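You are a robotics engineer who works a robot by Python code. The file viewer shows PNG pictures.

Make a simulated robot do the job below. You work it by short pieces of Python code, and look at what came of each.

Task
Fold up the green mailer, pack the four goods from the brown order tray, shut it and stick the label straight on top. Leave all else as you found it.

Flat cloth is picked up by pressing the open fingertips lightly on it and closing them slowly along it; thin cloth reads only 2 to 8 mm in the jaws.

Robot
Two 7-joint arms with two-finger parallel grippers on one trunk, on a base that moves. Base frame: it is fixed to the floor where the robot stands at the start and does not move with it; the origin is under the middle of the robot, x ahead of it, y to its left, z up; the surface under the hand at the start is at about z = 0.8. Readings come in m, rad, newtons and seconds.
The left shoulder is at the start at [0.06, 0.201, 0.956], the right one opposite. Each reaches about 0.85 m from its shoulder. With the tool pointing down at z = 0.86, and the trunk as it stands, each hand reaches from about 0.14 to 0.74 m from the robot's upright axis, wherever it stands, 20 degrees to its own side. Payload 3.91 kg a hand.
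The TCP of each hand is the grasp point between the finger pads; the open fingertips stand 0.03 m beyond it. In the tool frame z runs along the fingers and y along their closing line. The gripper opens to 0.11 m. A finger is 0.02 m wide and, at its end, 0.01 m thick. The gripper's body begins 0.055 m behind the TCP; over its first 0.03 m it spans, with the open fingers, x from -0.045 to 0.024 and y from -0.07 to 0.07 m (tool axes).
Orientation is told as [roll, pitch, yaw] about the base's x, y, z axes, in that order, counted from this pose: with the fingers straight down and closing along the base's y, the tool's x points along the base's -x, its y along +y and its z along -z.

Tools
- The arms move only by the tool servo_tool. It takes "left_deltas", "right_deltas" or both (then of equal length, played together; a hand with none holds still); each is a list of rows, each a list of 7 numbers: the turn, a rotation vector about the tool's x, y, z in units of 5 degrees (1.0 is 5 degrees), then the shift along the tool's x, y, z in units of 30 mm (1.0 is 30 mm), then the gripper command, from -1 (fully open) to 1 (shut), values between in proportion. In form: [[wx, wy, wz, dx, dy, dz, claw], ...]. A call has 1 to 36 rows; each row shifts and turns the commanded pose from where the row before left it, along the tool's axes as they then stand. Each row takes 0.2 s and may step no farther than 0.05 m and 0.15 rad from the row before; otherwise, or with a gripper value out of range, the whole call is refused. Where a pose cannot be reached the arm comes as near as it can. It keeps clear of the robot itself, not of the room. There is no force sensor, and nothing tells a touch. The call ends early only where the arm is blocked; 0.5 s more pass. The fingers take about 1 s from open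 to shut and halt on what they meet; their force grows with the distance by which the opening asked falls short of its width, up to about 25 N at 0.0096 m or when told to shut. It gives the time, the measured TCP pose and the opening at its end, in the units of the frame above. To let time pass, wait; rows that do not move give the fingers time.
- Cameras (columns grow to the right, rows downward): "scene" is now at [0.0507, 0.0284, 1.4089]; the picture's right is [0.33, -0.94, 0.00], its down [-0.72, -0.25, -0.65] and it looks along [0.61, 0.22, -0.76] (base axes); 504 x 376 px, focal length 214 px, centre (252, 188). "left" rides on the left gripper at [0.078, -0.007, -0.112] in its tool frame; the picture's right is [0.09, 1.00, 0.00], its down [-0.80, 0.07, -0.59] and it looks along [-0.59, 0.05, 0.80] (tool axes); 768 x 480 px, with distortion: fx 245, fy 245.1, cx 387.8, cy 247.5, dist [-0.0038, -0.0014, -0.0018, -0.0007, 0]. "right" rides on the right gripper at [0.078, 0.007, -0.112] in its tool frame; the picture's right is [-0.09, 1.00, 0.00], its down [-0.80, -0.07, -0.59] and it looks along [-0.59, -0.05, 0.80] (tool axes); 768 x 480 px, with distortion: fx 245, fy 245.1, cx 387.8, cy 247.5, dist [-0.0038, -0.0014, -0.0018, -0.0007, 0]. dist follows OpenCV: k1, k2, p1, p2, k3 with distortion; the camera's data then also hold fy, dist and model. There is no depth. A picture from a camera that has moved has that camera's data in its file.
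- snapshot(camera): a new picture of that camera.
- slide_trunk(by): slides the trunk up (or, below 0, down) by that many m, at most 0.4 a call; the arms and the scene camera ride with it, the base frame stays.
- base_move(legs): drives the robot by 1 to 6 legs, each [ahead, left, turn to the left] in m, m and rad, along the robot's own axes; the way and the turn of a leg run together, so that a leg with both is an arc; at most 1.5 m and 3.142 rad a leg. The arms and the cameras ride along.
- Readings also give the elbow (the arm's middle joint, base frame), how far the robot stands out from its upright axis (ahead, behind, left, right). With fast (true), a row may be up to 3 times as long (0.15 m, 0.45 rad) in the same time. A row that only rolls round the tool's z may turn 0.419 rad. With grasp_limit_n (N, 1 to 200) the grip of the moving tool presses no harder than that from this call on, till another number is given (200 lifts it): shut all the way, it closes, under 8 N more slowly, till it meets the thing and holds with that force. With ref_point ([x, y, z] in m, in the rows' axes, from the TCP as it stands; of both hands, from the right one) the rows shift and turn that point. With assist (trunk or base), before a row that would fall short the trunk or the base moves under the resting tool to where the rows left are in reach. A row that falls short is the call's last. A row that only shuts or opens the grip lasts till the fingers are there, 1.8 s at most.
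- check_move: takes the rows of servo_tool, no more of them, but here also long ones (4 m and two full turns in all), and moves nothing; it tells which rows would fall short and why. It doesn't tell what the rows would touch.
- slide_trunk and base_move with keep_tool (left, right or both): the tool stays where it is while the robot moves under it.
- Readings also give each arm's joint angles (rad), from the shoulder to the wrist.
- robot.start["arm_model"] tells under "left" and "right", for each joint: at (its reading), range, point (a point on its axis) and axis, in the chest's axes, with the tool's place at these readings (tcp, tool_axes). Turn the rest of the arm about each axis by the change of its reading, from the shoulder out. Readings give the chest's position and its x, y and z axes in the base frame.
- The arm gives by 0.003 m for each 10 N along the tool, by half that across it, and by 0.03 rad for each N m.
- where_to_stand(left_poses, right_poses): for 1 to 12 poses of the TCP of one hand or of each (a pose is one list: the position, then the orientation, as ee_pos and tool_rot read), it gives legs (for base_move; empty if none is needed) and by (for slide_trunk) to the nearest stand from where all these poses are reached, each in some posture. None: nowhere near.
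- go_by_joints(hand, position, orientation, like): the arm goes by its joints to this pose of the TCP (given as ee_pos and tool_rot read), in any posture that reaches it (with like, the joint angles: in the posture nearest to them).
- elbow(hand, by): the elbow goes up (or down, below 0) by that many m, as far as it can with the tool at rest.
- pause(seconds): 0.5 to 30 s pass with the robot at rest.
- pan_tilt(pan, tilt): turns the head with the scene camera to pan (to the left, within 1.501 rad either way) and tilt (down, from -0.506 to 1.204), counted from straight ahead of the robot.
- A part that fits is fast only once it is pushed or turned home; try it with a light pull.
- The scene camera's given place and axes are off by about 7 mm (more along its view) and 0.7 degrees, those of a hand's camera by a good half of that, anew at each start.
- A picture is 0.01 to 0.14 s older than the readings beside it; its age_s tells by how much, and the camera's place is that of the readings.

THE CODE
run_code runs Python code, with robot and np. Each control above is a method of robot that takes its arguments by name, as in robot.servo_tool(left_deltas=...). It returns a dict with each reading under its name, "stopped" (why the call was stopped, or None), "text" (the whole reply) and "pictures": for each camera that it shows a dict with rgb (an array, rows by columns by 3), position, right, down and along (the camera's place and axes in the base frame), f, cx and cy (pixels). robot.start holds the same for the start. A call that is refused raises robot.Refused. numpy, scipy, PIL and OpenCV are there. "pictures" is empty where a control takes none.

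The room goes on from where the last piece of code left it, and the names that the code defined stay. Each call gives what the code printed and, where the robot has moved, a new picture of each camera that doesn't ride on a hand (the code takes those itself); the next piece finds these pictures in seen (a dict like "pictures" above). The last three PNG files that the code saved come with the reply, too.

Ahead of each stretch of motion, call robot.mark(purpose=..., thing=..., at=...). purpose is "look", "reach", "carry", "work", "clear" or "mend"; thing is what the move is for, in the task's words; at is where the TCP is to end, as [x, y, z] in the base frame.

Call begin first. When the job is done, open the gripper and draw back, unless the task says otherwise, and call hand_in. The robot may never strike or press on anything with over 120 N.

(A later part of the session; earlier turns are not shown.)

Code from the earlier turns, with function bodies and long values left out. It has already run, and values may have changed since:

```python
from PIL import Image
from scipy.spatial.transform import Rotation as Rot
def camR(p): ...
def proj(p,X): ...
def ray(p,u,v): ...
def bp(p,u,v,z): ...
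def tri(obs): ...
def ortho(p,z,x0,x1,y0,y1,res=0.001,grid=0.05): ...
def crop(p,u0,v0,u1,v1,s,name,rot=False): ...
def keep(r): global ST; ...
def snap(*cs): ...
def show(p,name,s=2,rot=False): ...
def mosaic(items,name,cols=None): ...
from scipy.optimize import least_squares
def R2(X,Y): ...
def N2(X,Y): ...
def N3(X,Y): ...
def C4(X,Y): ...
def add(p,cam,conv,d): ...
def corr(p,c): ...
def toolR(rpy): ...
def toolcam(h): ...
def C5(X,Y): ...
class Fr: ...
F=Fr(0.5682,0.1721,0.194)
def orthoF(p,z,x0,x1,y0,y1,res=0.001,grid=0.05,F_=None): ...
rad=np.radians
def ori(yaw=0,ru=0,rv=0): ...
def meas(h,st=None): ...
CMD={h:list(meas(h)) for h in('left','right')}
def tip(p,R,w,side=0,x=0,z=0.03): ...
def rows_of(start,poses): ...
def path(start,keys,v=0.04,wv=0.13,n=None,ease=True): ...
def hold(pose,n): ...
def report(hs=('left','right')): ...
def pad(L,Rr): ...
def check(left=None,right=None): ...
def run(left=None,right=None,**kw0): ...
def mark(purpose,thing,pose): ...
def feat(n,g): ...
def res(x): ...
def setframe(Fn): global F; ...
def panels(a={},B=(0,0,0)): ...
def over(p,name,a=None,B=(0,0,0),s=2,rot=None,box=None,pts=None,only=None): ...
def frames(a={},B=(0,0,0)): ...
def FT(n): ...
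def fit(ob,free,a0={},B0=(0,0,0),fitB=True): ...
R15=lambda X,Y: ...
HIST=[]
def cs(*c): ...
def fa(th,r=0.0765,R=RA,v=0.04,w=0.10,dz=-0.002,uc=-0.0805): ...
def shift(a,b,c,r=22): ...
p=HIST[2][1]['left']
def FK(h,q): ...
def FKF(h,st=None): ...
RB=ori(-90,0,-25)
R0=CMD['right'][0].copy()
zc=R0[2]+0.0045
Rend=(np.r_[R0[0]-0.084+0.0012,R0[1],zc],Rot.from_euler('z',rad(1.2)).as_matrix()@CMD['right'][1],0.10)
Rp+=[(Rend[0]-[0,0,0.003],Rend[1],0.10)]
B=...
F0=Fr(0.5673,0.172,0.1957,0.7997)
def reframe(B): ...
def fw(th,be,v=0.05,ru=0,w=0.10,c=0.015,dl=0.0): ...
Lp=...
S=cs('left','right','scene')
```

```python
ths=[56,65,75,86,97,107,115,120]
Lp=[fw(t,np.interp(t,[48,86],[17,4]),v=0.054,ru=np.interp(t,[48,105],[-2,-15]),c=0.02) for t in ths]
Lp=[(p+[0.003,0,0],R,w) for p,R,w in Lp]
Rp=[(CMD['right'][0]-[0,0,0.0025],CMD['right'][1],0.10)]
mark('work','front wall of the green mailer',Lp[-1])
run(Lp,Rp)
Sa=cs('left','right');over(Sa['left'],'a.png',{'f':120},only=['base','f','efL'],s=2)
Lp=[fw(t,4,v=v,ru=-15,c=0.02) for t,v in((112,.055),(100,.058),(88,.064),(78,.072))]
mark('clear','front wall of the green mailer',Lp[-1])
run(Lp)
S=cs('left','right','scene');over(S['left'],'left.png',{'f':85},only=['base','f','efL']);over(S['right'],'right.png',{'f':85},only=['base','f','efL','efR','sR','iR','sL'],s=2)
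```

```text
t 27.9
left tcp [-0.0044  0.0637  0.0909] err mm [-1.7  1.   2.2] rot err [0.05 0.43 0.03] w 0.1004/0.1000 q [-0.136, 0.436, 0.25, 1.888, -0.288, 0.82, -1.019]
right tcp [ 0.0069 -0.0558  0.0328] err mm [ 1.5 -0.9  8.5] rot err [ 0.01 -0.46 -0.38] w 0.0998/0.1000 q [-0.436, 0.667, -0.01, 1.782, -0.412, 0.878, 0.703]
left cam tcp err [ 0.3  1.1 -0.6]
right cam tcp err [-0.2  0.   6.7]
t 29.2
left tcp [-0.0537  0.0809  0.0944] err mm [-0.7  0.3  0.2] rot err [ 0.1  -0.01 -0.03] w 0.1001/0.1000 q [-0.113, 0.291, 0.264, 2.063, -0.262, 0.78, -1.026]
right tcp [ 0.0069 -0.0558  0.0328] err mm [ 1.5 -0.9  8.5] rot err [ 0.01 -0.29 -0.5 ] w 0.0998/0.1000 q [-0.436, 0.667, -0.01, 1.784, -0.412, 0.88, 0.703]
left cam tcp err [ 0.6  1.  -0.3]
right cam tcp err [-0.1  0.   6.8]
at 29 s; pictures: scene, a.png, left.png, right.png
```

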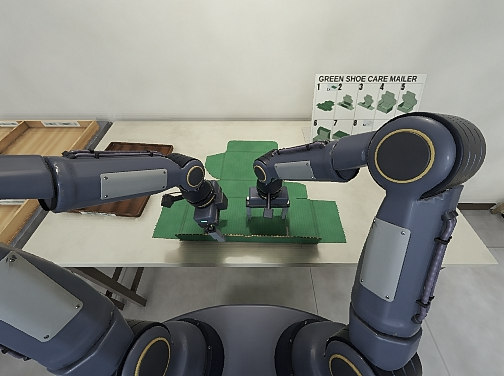

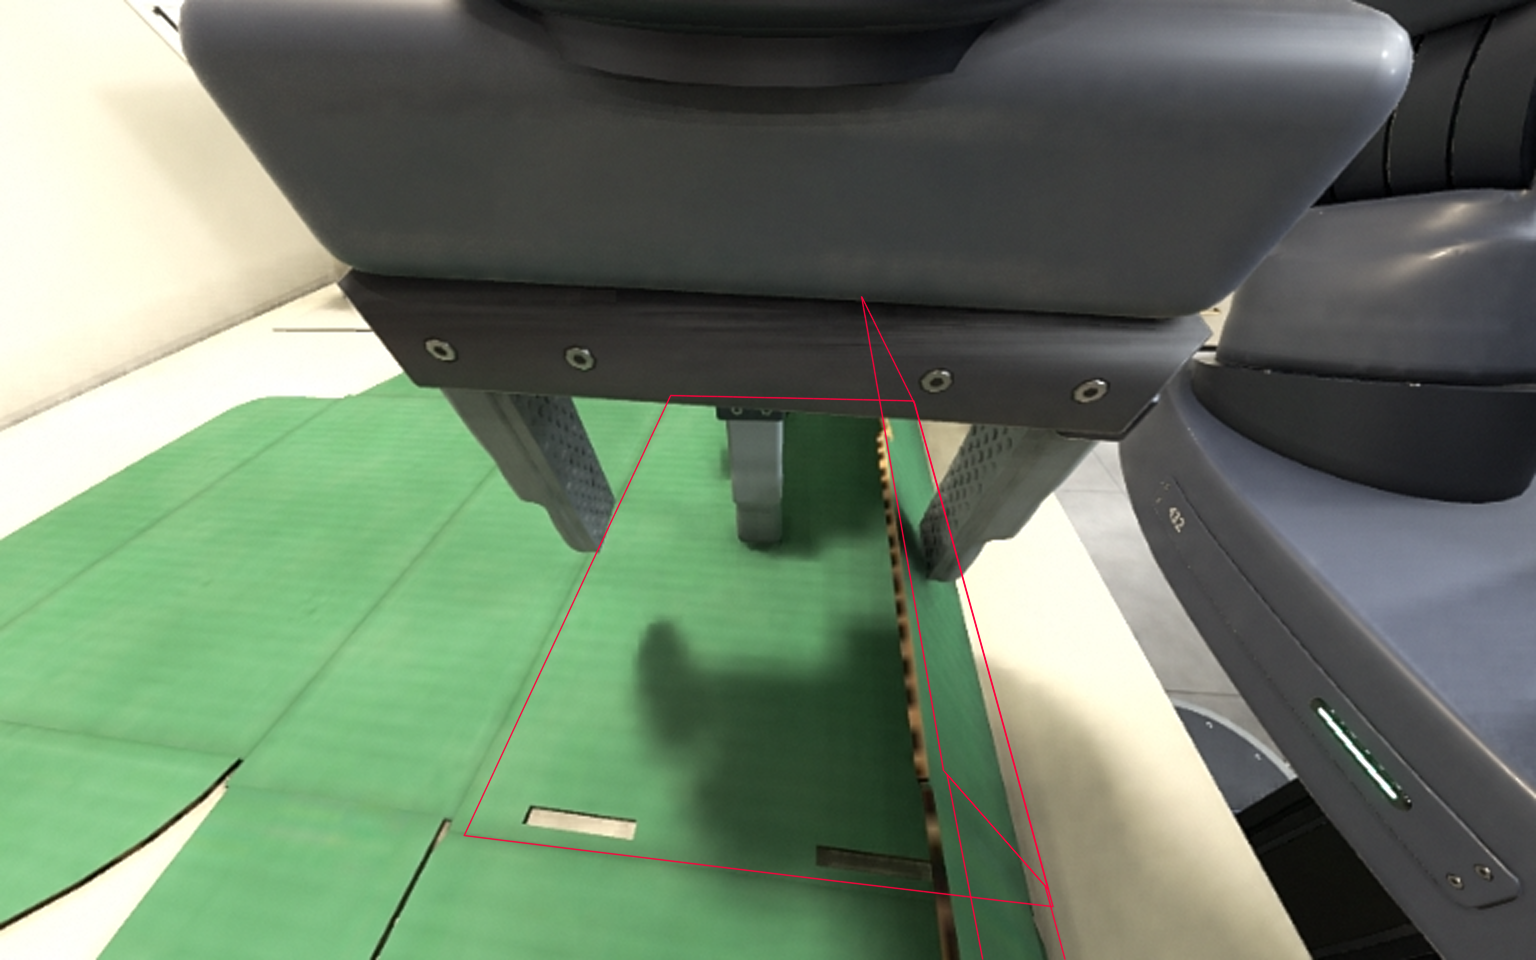

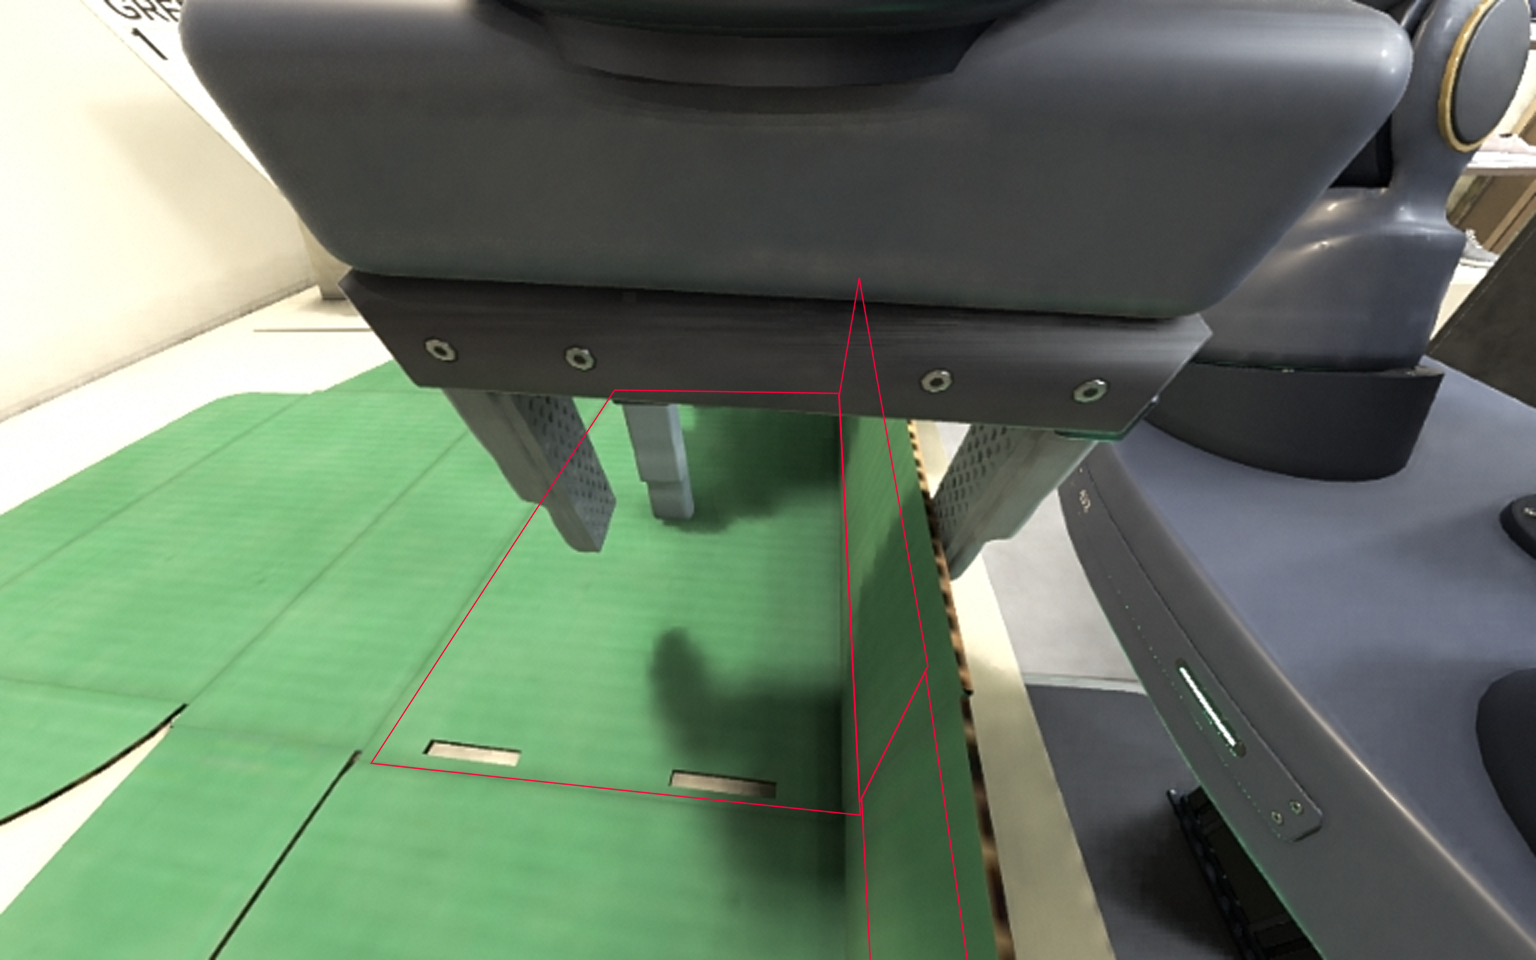

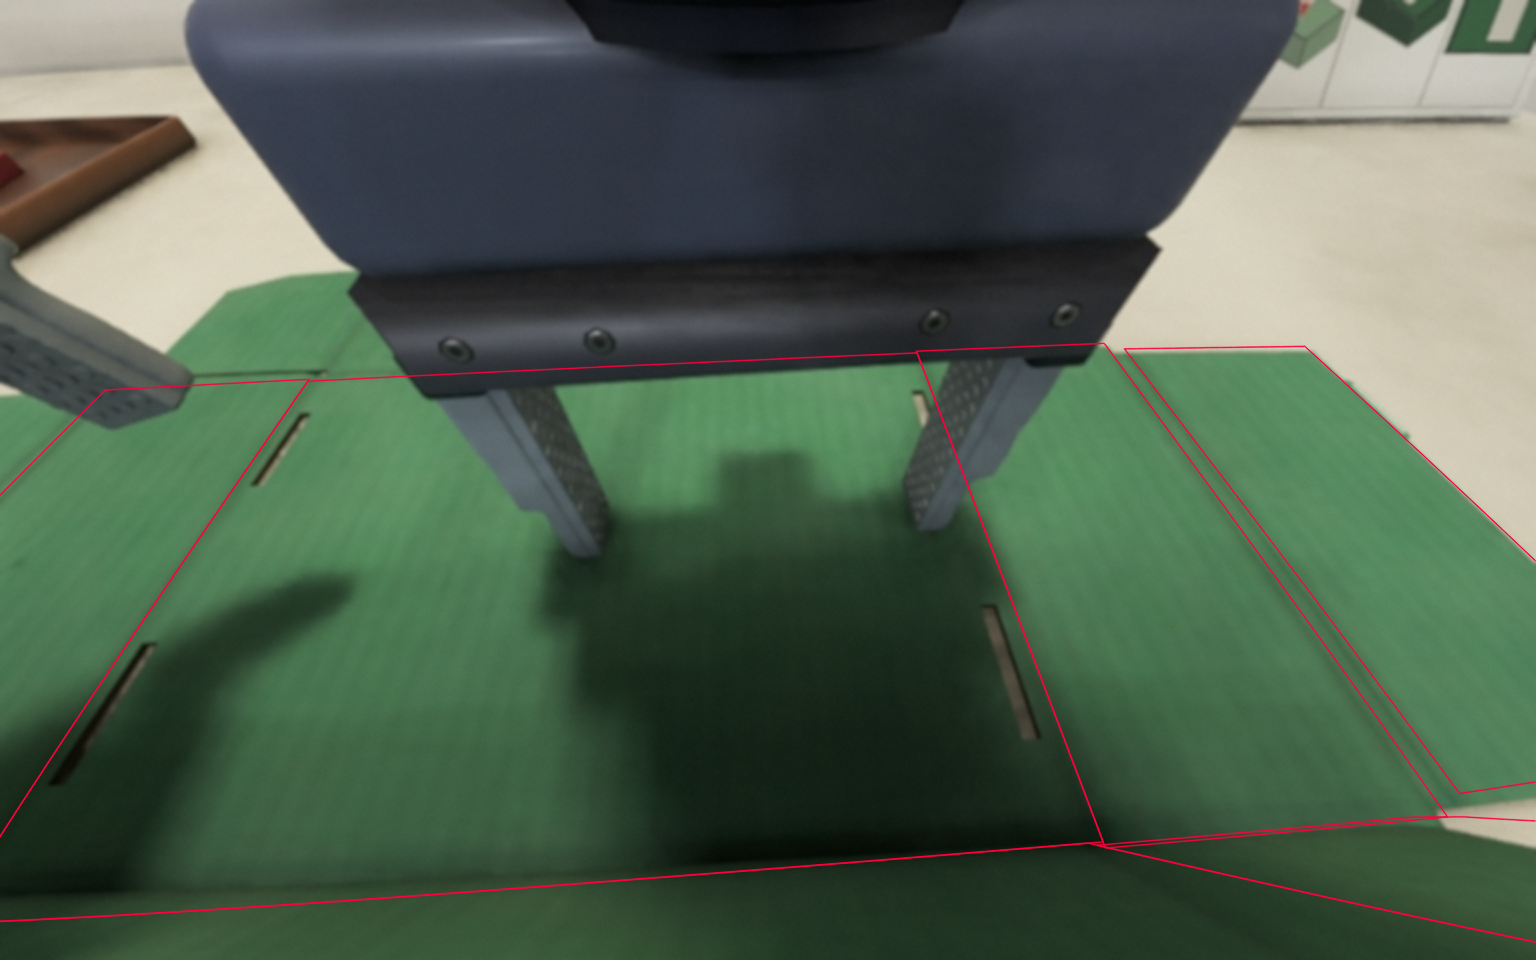

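```python
Lp=[fw(t,4,v=v,ru=-15,c=0.02) for t,v in((70,.072),(60,.072),(52,.072))]
mark('clear','front wall of the green mailer',Lp[-1])
run(Lp)
S=cs('left','right','scene');over(S['left'],'left.png',{'f':65},B=(.002,0,-.8),only=['base','f','efL']);over(S['scene'],'scene.png',{'f':65},B=(.002,0,-.8),s=6,box=(140,130,360,280))
```

```text
t 30.3
left tcp [-0.087   0.0828  0.0786] err mm [-0.7  2.1  0.7] rot err [ 0.1  -0.12 -0.05] w 0.0997/0.1000 q [-0.124, 0.248, 0.264, 2.196, -0.274, 0.693, -0.99]
right tcp [ 0.0069 -0.0558  0.0328] err mm [ 1.5 -0.9  8.5] rot err [ 0.01 -0.29 -0.5 ] w 0.0998/0.1000 q [-0.436, 0.667, -0.01, 1.784, -0.412, 0.878, 0.703]
left cam tcp err [-0.6  2.5 -1.5]
right cam tcp err [-0.1  0.   6.8]
at 30 s; pictures: scene, left.png, scene.png
```

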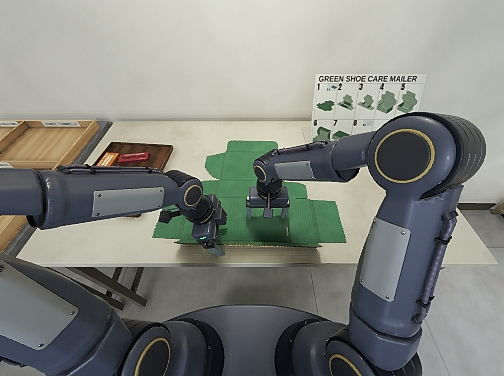

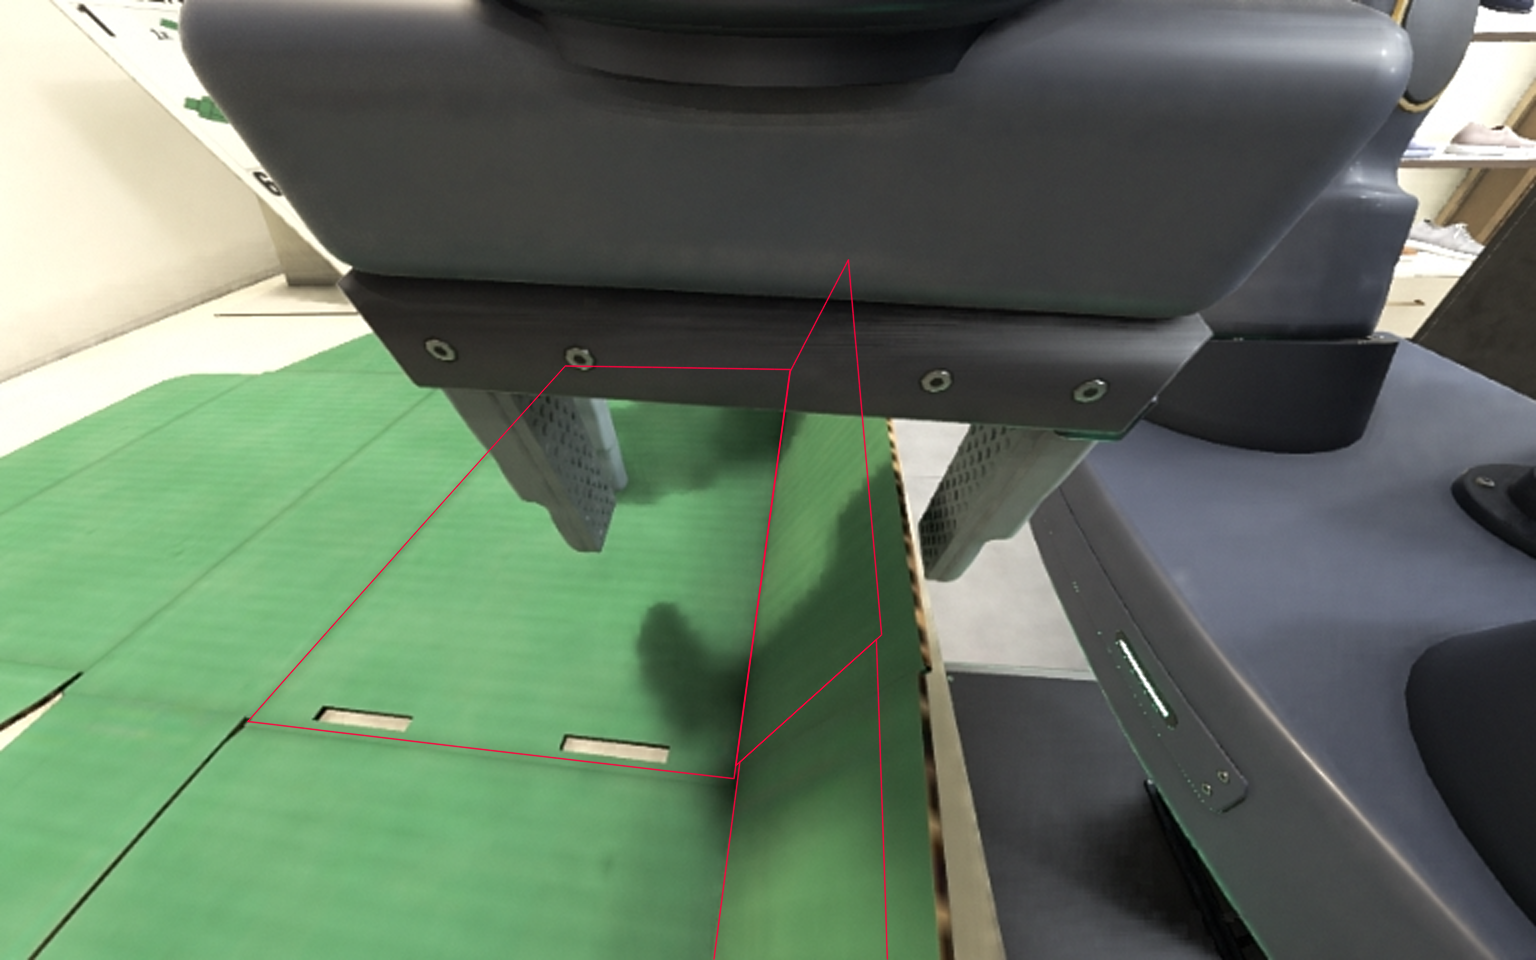

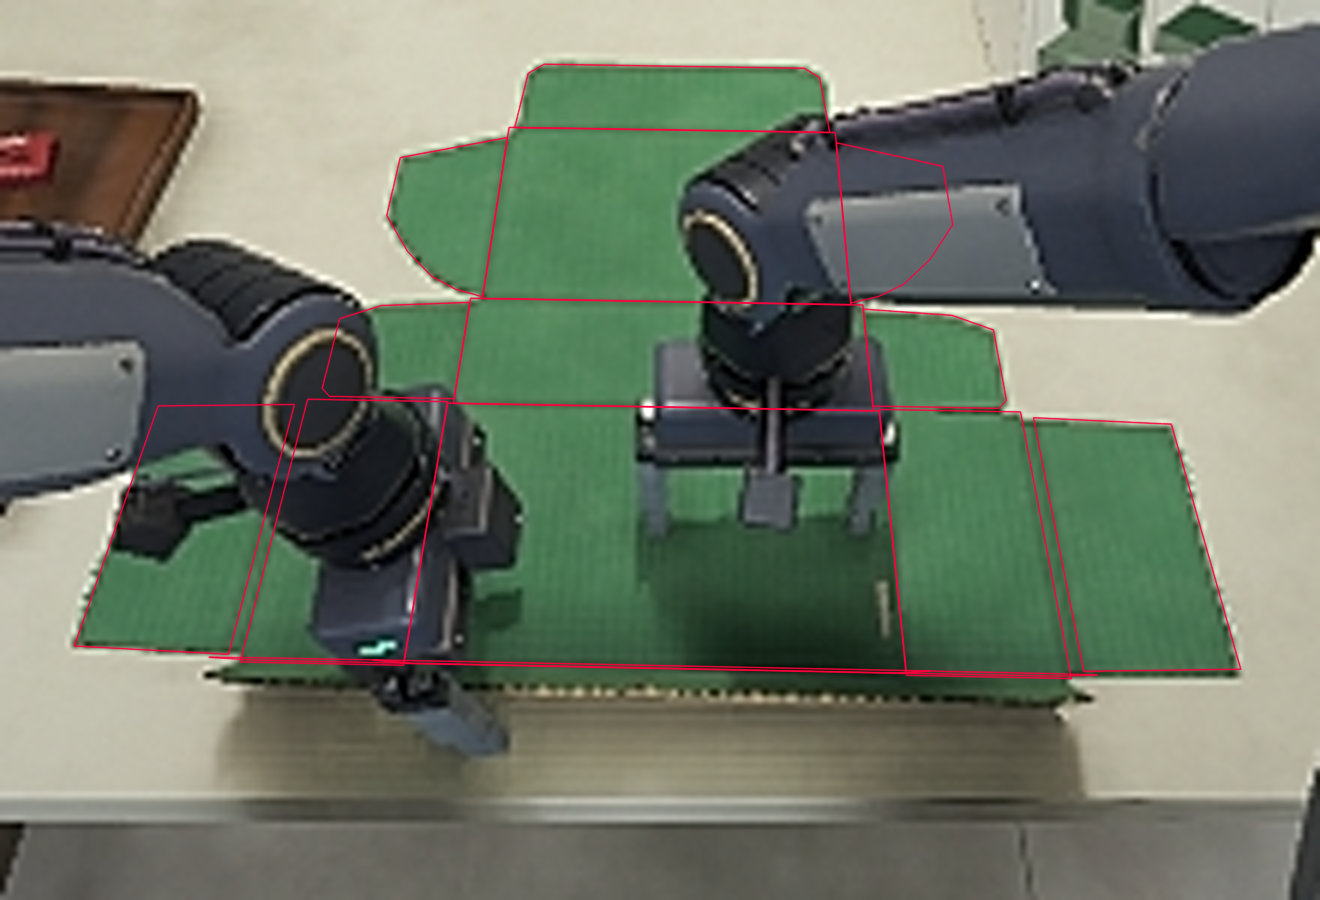

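```python
slots=lambda p,d,cv=R2:[(p,k,cv(*v)) for k,v in d.items()]
FLo=('f',[-0.166,0.1255,0.0])
a,B=fit(slots(S['left'],dict(sLF0=(669,755),sLF1=(562,744),sLB0=(411,724),sLB1=(316,714)))+[(S['left'],FLo,R2(931,671))],['f'],{'f':57})
a2,_=fit(slots(Sa['left'],dict(sLF1=(816,856),sLB0=(635,829),sLB1=(526,816)))+[(Sa['left'],FLo,R2(929,780))],['f'],{'f':120})
reframe((0.0015,0,-0.7))
def fw2(th,v=0.056,ru=-15):
    p,R,w=fw(th,4,v=v,ru=ru,c=0.02)
    return (p+[0,0,0.0026*max(0,-np.cos(rad(th)))],R,w)
c=CMD['right'];up=c[0][2]+0.011
Rp=[(np.r_[c[0][:2],up-0.003],c[1],.1),(np.r_[c[0][0]+0.012,c[0][1]+0.002,up+0.002],c[1],.1),(np.r_[c[0][0]+0.03,c[0][1]+0.003,up+0.001],ori(0),.1),(np.r_[c[0][0]+0.033,c[0][1]+0.003,0.0265],ori(0),.1)]
Lp=hold(CMD['left'],2)+[fw2(54,0.07),fw2(58,0.066),fw2(66,0.06)]+[fw2(t) for t in(78,92,107,122,137,150,160,167,170)]
check(Lp,Rp)
mark('work','front wall of the green mailer',Lp[-1])
run(Lp,Rp)
Sa=cs('left','right');over(Sa['left'],'a.png',{'f':170},only=['base','f','efL'],s=1.5)
Lp=[fw2(t,v) for t,v in((162,.056),(147,.056),(130,.058),(113,.062),(97,.068),(84,.076),(72,.086),(66,.095))]
mark('clear','front wall of the green mailer',Lp[-1])
run(Lp)
S=cs('left','right','scene');over(S['left'],'left.png',{'f':80},only=['base','f','efL']);over(S['scene'],'scene.png',{'f':80},s=6,box=(140,130,360,280))
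```

```text
{'f': 59.7} B [-6.0000e-04  2.4000e-03 -1.2392e+00] res [-0.4 -0.5 -0.8  0.4  1.6 -0.1 -0.2  0.6 -0.1  0.1]
{'f': 119.2} B [ 0.0037  0.0009 -0.7661] res [-1.4  0.9  0.7 -0.3  0.8  0.5 -0.  -0.4]
frame [0.5022 0.159  0.7997] 0.1761 in F0 [-0.0663 -0.0001  0.    ]
14 rows every row is in reach
t 33.5
left tcp [0.0232 0.0657 0.0629] err mm [-2.3  1.  14.2] rot err [-0.15  2.98  0.04] w 0.1007/0.1000 q [-0.089, 0.574, 0.244, 1.775, -0.293, 0.84, -1.077]
right tcp [ 0.0364 -0.0528  0.0331] err mm [-1.2 -1.   6.6] rot err [-0.   -0.29 -0.01] w 0.0996/0.1000 q [-0.414, 0.731, -0.016, 1.656, -0.393, 0.929, 0.679]
left cam tcp err [ 2.4  1.7 11.9]
right cam tcp err [-1.   0.2  4.8]
t 35.8
left tcp [-0.0714  0.1059  0.0901] err mm [-2.1  2.2  1.5] rot err [-0.01 -0.01  0.27] w 0.0996/0.1000 q [-0.037, 0.227, 0.269, 2.129, -0.237, 0.768, -1.119]
right tcp [ 0.0365 -0.0528  0.0331] err mm [-1.1 -0.9  6.6] rot err [ 0.    0.   -0.01] w 0.0996/0.1000 q [-0.412, 0.73, -0.016, 1.658, -0.391, 0.932, 0.679]
left cam tcp err [-0.   3.2 -0.1]
right cam tcp err [-0.7  0.7  6.4]
at 36 s; pictures: scene, a.png, left.png, scene.png
```

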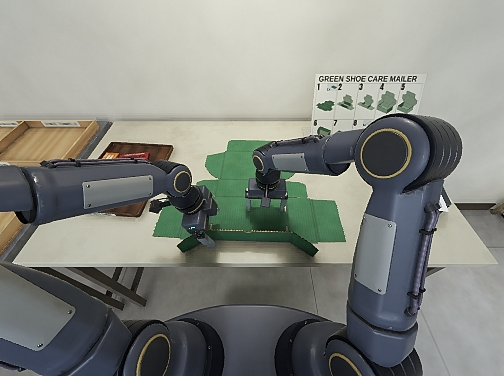

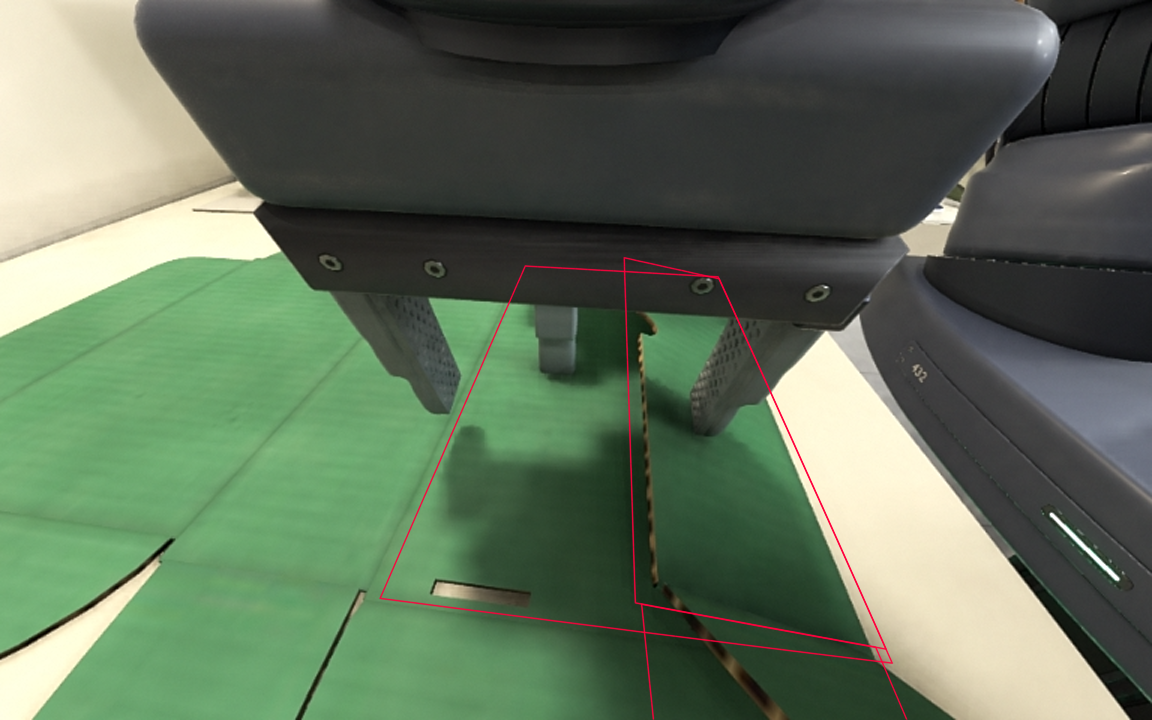

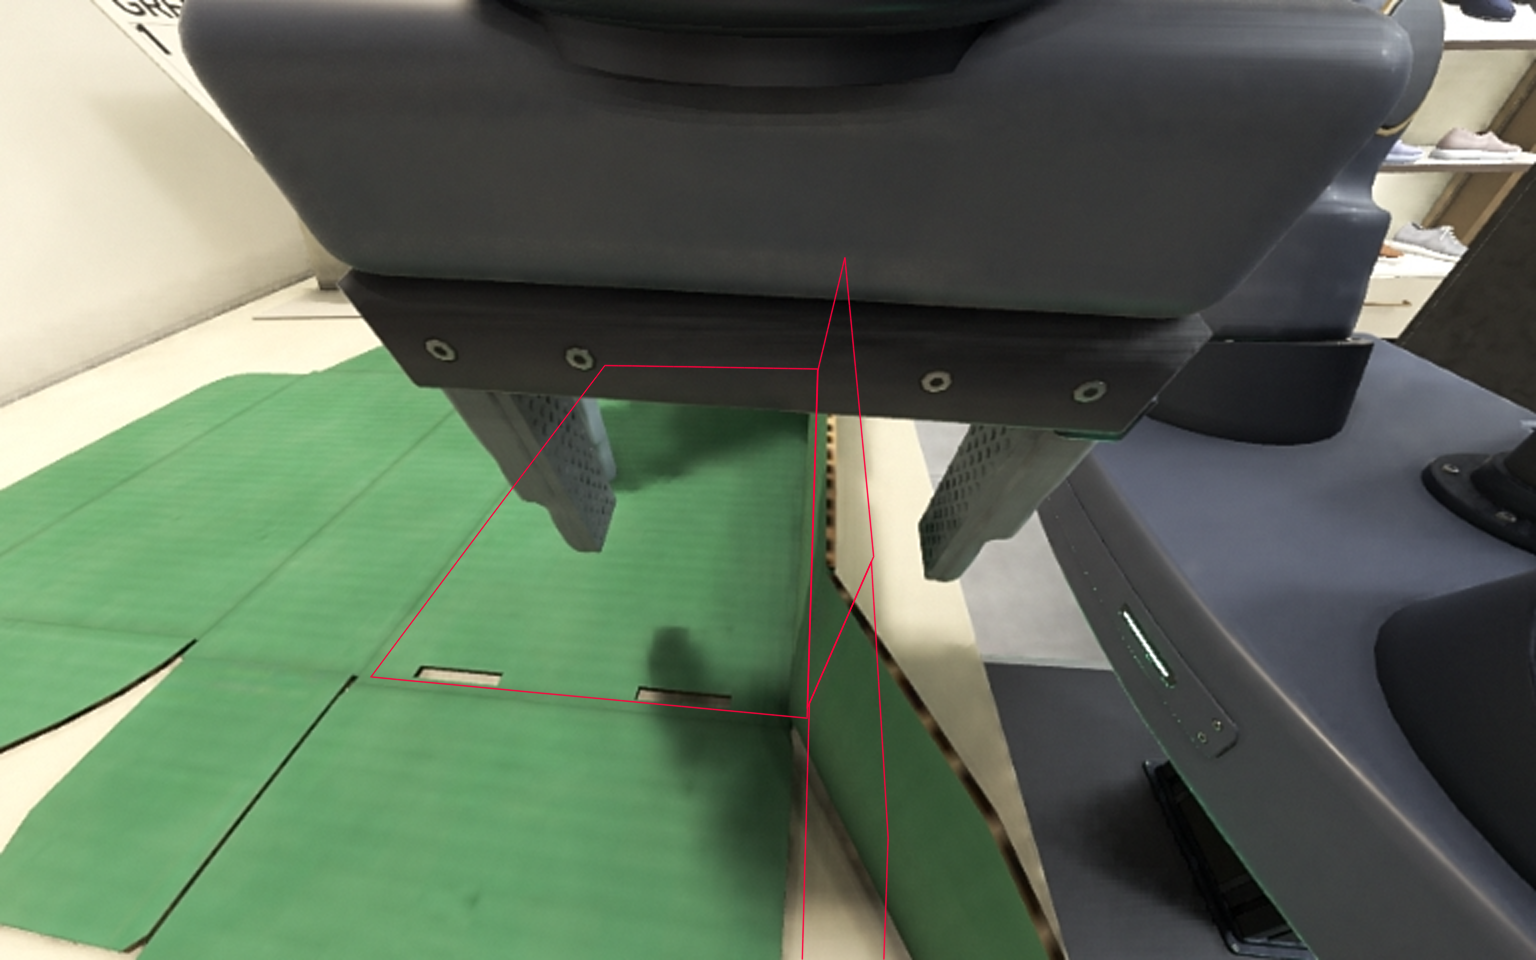

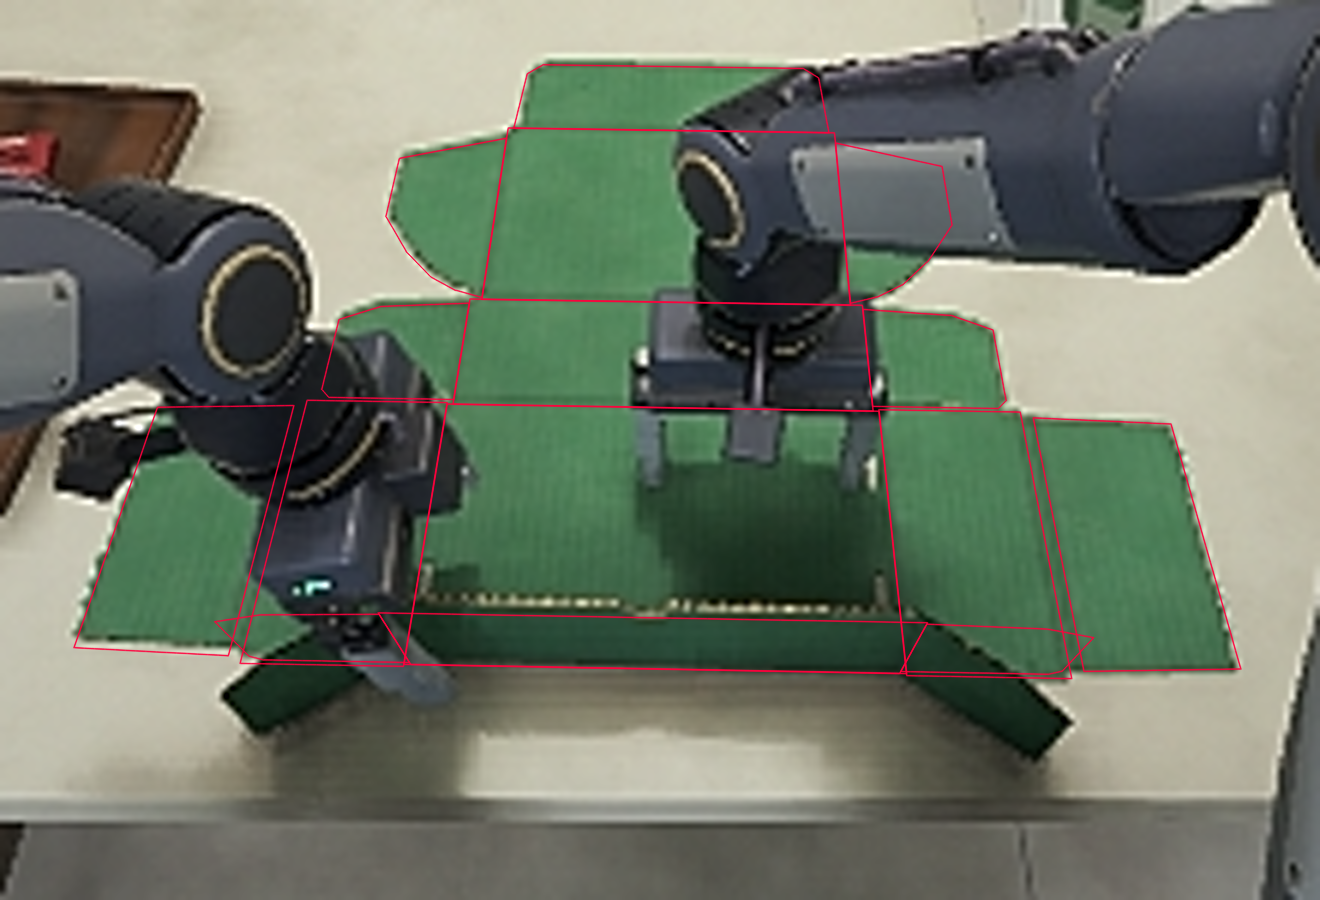

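```python
def SC(box,s): return lambda X,Y:(box[0]+X/s-.5,box[1]+Y/s-.5)
cv=SC((140,130),6)
E=lambda n,k,z=0.0013:(n,[(-1 if n[1]=='f' else 1)*k[0],(1 if n[2]=='L' else -1)*k[1],z])
ET=(.1485,.2044);EC=(.160,.18);EB=(.090,.202);E0=(.164,.1245)
a,B=fit(slots(S['left'],dict(sLF0=(731,703),sLF1=(637,695),sLB0=(501,682),sLB1=(417,674)))+[(S['left'],('f',[-.166,.1255,.0013]),R2(831,570)),(S['left'],E('efL',EC),R2(1000,835)),
   (S['scene'],E('efL',ET),cv(222,697)),(S['scene'],E('efL',EB),cv(260,735)),(S['scene'],E('efR',ET),cv(1073,722)),(S['scene'],E('efR',EB),cv(1035,758)),
   (S['scene'],'iLF',cv(76,640)),(S['scene'],'iRF',cv(1239,670)),(S['scene'],'iRB',cv(1172,424))],['f','efL','efR'],{'f':87,'efL':-35,'efR':-35})
ANG=a
fit(slots(Sa['left'],dict(sLB0=(530,600),sLB1=(432,588)),R15)+[(Sa['left'],('f',[-.166,.1255,.0013]),R15(657,582))],['f'],{'f':155},B0=B,fitB=False)
over(Sa['left'],'a.png',{'f':155,'efL':-40},B=B,only=['base','f','efL'],s=2)
over(S['left'],'left.png',a,B=B,only=['base','f','efL'],s=2)
show(Sa['right'],'right.png',2,True)
```

```text
{'f': 84.2, 'efL': -32.3, 'efR': -33.2} B [ 0.0028  0.0041 -0.6712] res [-0.9 -0.8 -0.9  0.2  0.9  1.   0.6  1.4 -0.4 -0.9 -0.1  0.7 -1.4 -1.
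 -1.  -1.  -1.2 -0.5 -0.7 -0.5 -1.5 -0.8 -1.1 -0.2 -0.9 -0.1]
{'f': 152.3} B [ 0.0028  0.0041 -0.6712] res [-0.2 -4.6  0.  -3.4 -3.8 -9.3]
at 36 s; pictures: a.png, left.png, right.png
```

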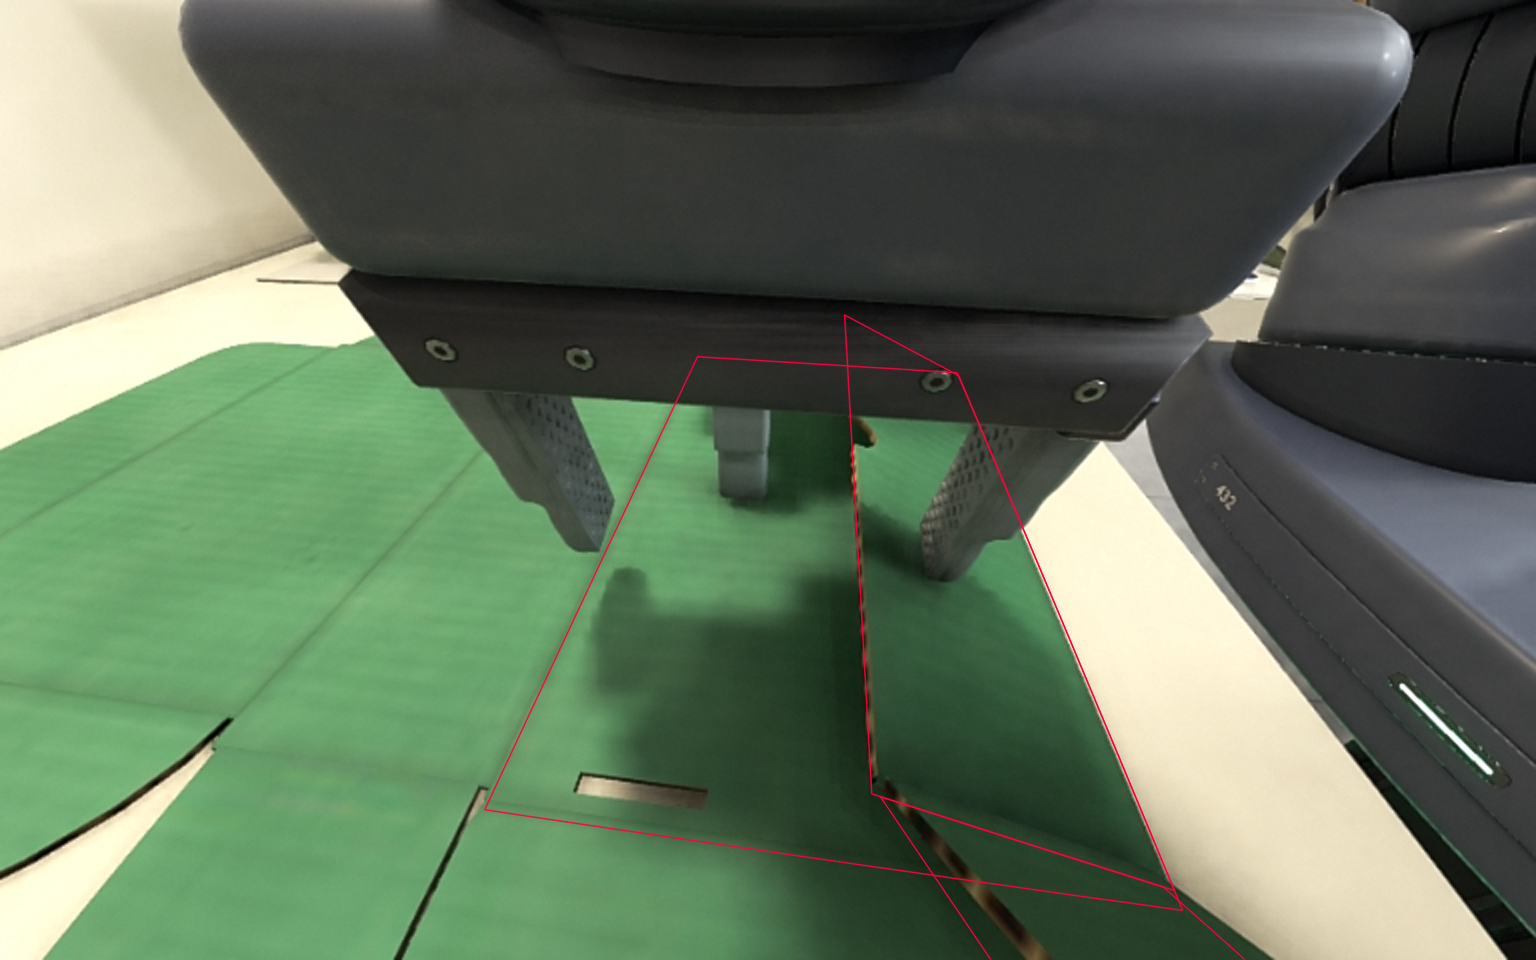

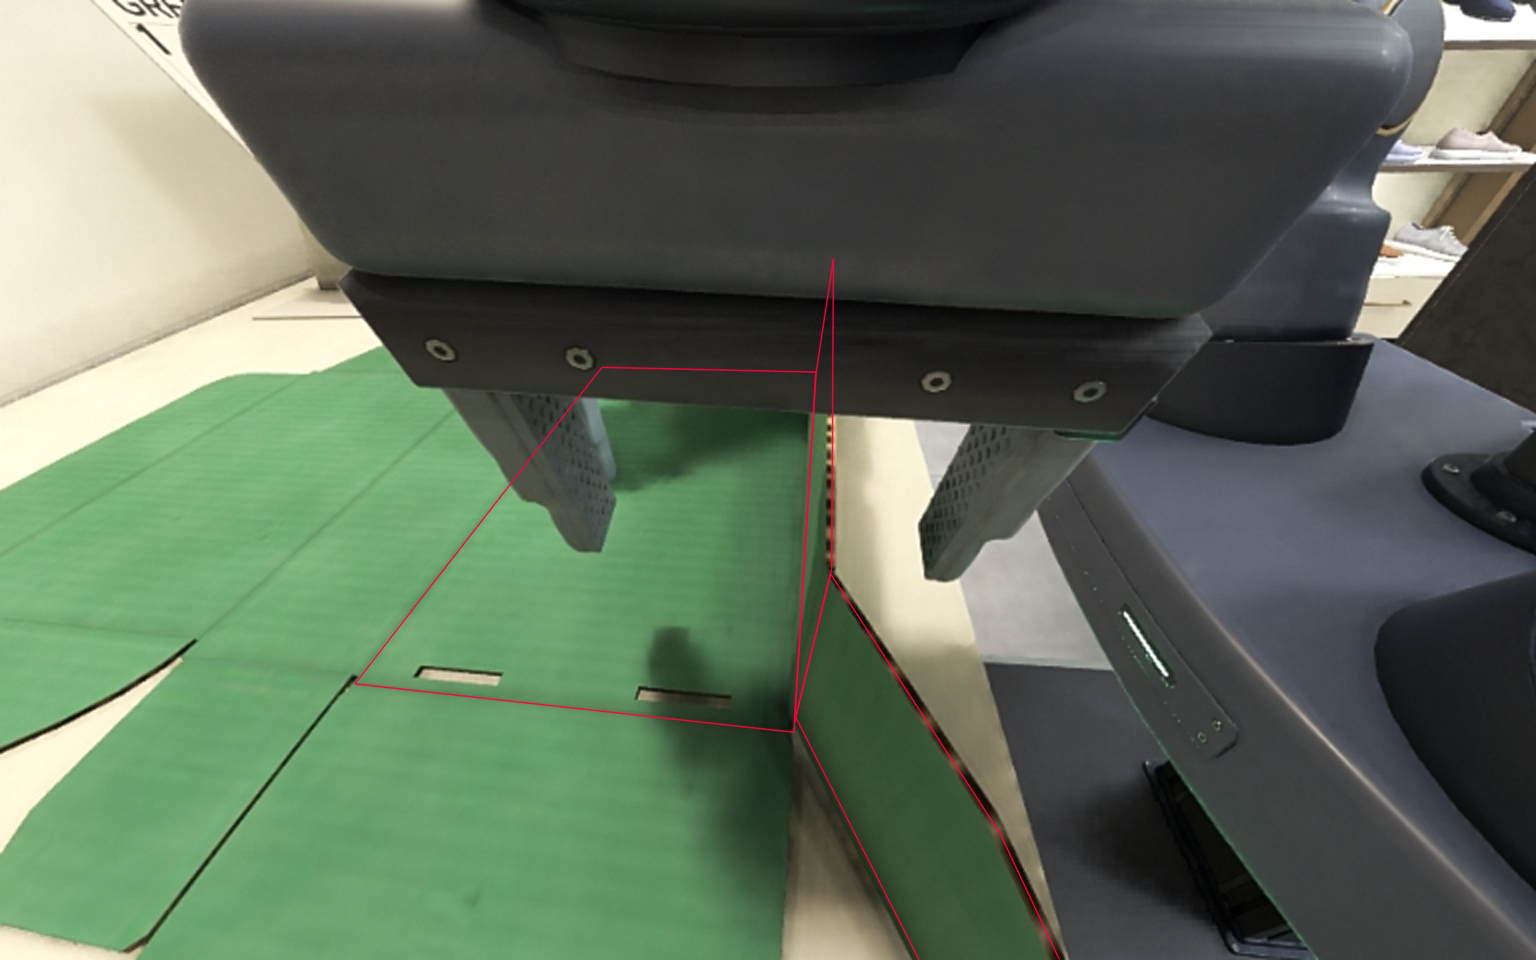

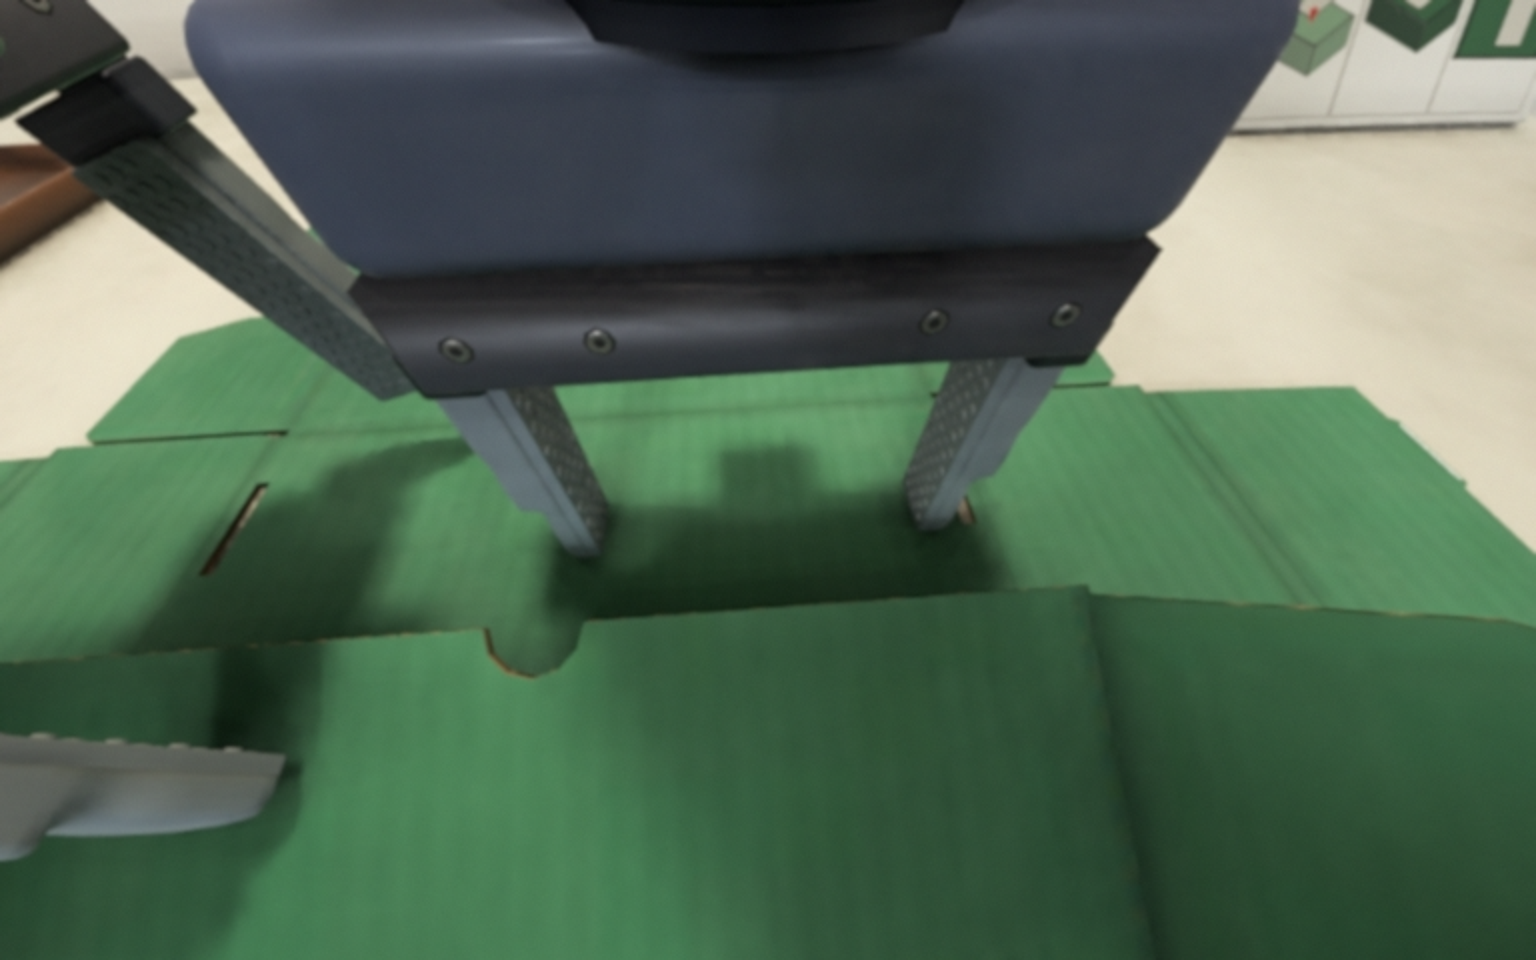

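```python
reframe((B[0],0.003,B[2]))
from matplotlib.path import Path as MP
def boxpts(x,y,z,d=0.008):
    g=[np.linspace(a,b,max(2,int(np.ceil((b-a)/d))+1)) for a,b in(x,y,z)];G=np.stack(np.meshgrid(*g,indexing='ij'),-1).reshape(-1,3)
    m=np.zeros(len(G),bool)
    for i,(a,b) in enumerate((x,y,z)): m|=np.isclose(G[:,i],a)|np.isclose(G[:,i],b)
    return G[m]
def sph(c,r,n=150):
    i=np.arange(n)+.5;z=1-2*i/n;t=i*2.39996;return np.array(c)+r*np.c_[np.sqrt(1-z*z)*np.cos(t),np.sqrt(1-z*z)*np.sin(t),z]
def cyl(a,b,r,n=20):
    a,b=np.array(a,float),np.array(b,float);d=b-a;L=np.linalg.norm(d);d/=L;e=np.cross(d,[.3,.5,.8]);e/=np.linalg.norm(e);f=np.cross(d,e)
    return np.array([a+d*s+r*(e*np.cos(t)+f*np.sin(t)) for s in np.linspace(0,L,int(L/.012)+2) for t in np.linspace(0,6.283,n,endpoint=False)])
BODY={'rail':np.r_[boxpts((-.024,.024),(-.07,.07),(-.085,-.055)),boxpts((-.045,-.024),(-.035,.035),(-.11,-.055))],'house':boxpts((-.032,.032),(-.064,.064),(-.13,-.085)),
 'wrist':np.r_[cyl((0,0,-.13),(0,0,-.2),.046),sph((0,0,-.205),.06)],'cam':np.r_[sph((.087,0,-.122),.022,60),cyl((.085,0,-.13),(.04,0,-.15),.012,8)]}
def gpts(pose,fing=True):
    p,R,w=pose;o={k:v@R.T+p for k,v in BODY.items()}
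    if fing:
        f=np.r_[boxpts((-.01,.01),(0,.01),(.005,.03),.004),boxpts((-.01,.01),(0,.016),(-.055,.005),.005)]+[0,w/2,0]
        o['f+']=f@R.T+p;o['f-']=(f*[1,-1,1])@R.T+p
    return o
def pdist(X,Q):
    n=np.cross(Q[1]-Q[0],Q[2]-Q[0]);n/=np.linalg.norm(n);e=(Q[1]-Q[0])/np.linalg.norm(Q[1]-Q[0]);f=np.cross(n,e)
    X2=np.c_[(X-Q[0])@e,(X-Q[0])@f];Q2=np.c_[(Q-Q[0])@e,(Q-Q[0])@f];h=np.abs((X-Q[0])@n)
    d=np.full(len(X),9.)
    for i in range(len(Q2)):
        a,b=Q2[i],Q2[(i+1)%len(Q2)];t=np.clip((X2-a)@(b-a)/((b-a)@(b-a)),0,1);d=np.minimum(d,np.linalg.norm(X2-a-t[:,None]*(b-a),axis=1))
    d[MP(Q2).contains_points(X2)]=0
    return np.hypot(d,h)-0.0015
def IK(h,pose,q0,st=None):
    st=st or ST;C=np.array(st['chest axes']).T;c=np.array(st['chest position']);pt=C.T@(F.w(pose[0])-c);Rt=C.T@F.R@pose[1]
    rg=np.array(robot.start['arm_model'][h]['range']);q0=np.clip(q0,rg[:,0]+1e-3,rg[:,1]-1e-3)
    def r(q):
        p,R,_=FK(h,q);return np.r_[(p-pt)*1000,Rot.from_matrix(R@Rt.T).as_rotvec()*200,(q-q0)*0.3,q[2]*0.15]
    s=least_squares(r,q0,bounds=(rg[:,0],rg[:,1]),max_nfev=60);pts=F.l(FK(h,s.x)[2]@C.T+c)
    return s.x,np.linalg.norm(s.fun[:6]),pts
def clear(h,poses,angs,skip=(),lim=0.012,arm=True,q=None,extra={}):
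    q=np.array(ST[h+'_joint angles'] if q is None else q)
    for i,pose in enumerate(poses):
        a=angs[i] if isinstance(angs,list) else angs
        G=gpts(pose);txt=''
        if arm:
            q,e,pts=IK(h,pose,q);G['fore']=cyl(pts[5],pts[3],.055,14);txt='q %s%s'%(q.round(2),' FAR %.0f'%e if e>1 else '')
        PN={**panels(a),**extra};out=[]
        for k,X in G.items():
            if X[:,2].min()<lim: out.append('%s/table %.0f'%(k,1000*X[:,2].min()))
            for n,Q in PN.items():
                if (k[0]=='f' and k!='fore' and n in skip) or Q[:,2].max()<0.004: continue
                d=pdist(X,Q).min()
                if d<lim: out.append('%s/%s %.0f'%(k,n,d*1000))
        print(i,pose[0].round(3),txt,'|',', '.join(out))
    return q
def earpose(phi,al,ga,cam,w=0.0,r=0.04,s=0.04):
    T=frames({'b':phi,'ebR':al})['ebR'];p=(T@[0.0835+s,-0.1245-r,0.0013,1])[:3];sh=T[:3,0];rh=-T[:3,1]
    z=-(rh*np.cos(rad(ga))+sh*np.sin(rad(ga)));x=cam*(sh*np.cos(rad(ga))-rh*np.sin(rad(ga)))
    return tip(p,np.c_[x,np.cross(z,x),z],w)
phis=[0,15,30,50,70,90,110,130,150];als=[45,44,40,30,15,0,-15,-32,-45]
for cam,ga in((-1,30),(1,25)):
    print('cam',cam)
    Ps=[earpose(p,a,ga,cam) for p,a in zip(phis,als)]
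    q=np.array(ST['right_joint angles'])
    if cam==1:q[6]=2.9
    clear('right',Ps,[{**ANG,'b':p,'ebR':a} for p,a in zip(phis,als)],skip=('ebR',),q=q)
```

```text
frame [0.5044 0.1625 0.7997] 0.1644 in F0 [-0.0635  0.0029  0.    ]
Traceback (most recent call last):
  File "code25", line 3, in <module>
    from matplotlib.path import Path as MP
ModuleNotFoundError: No module named 'matplotlib'
at 36 s; pictures: none, as the robot has not moved
```

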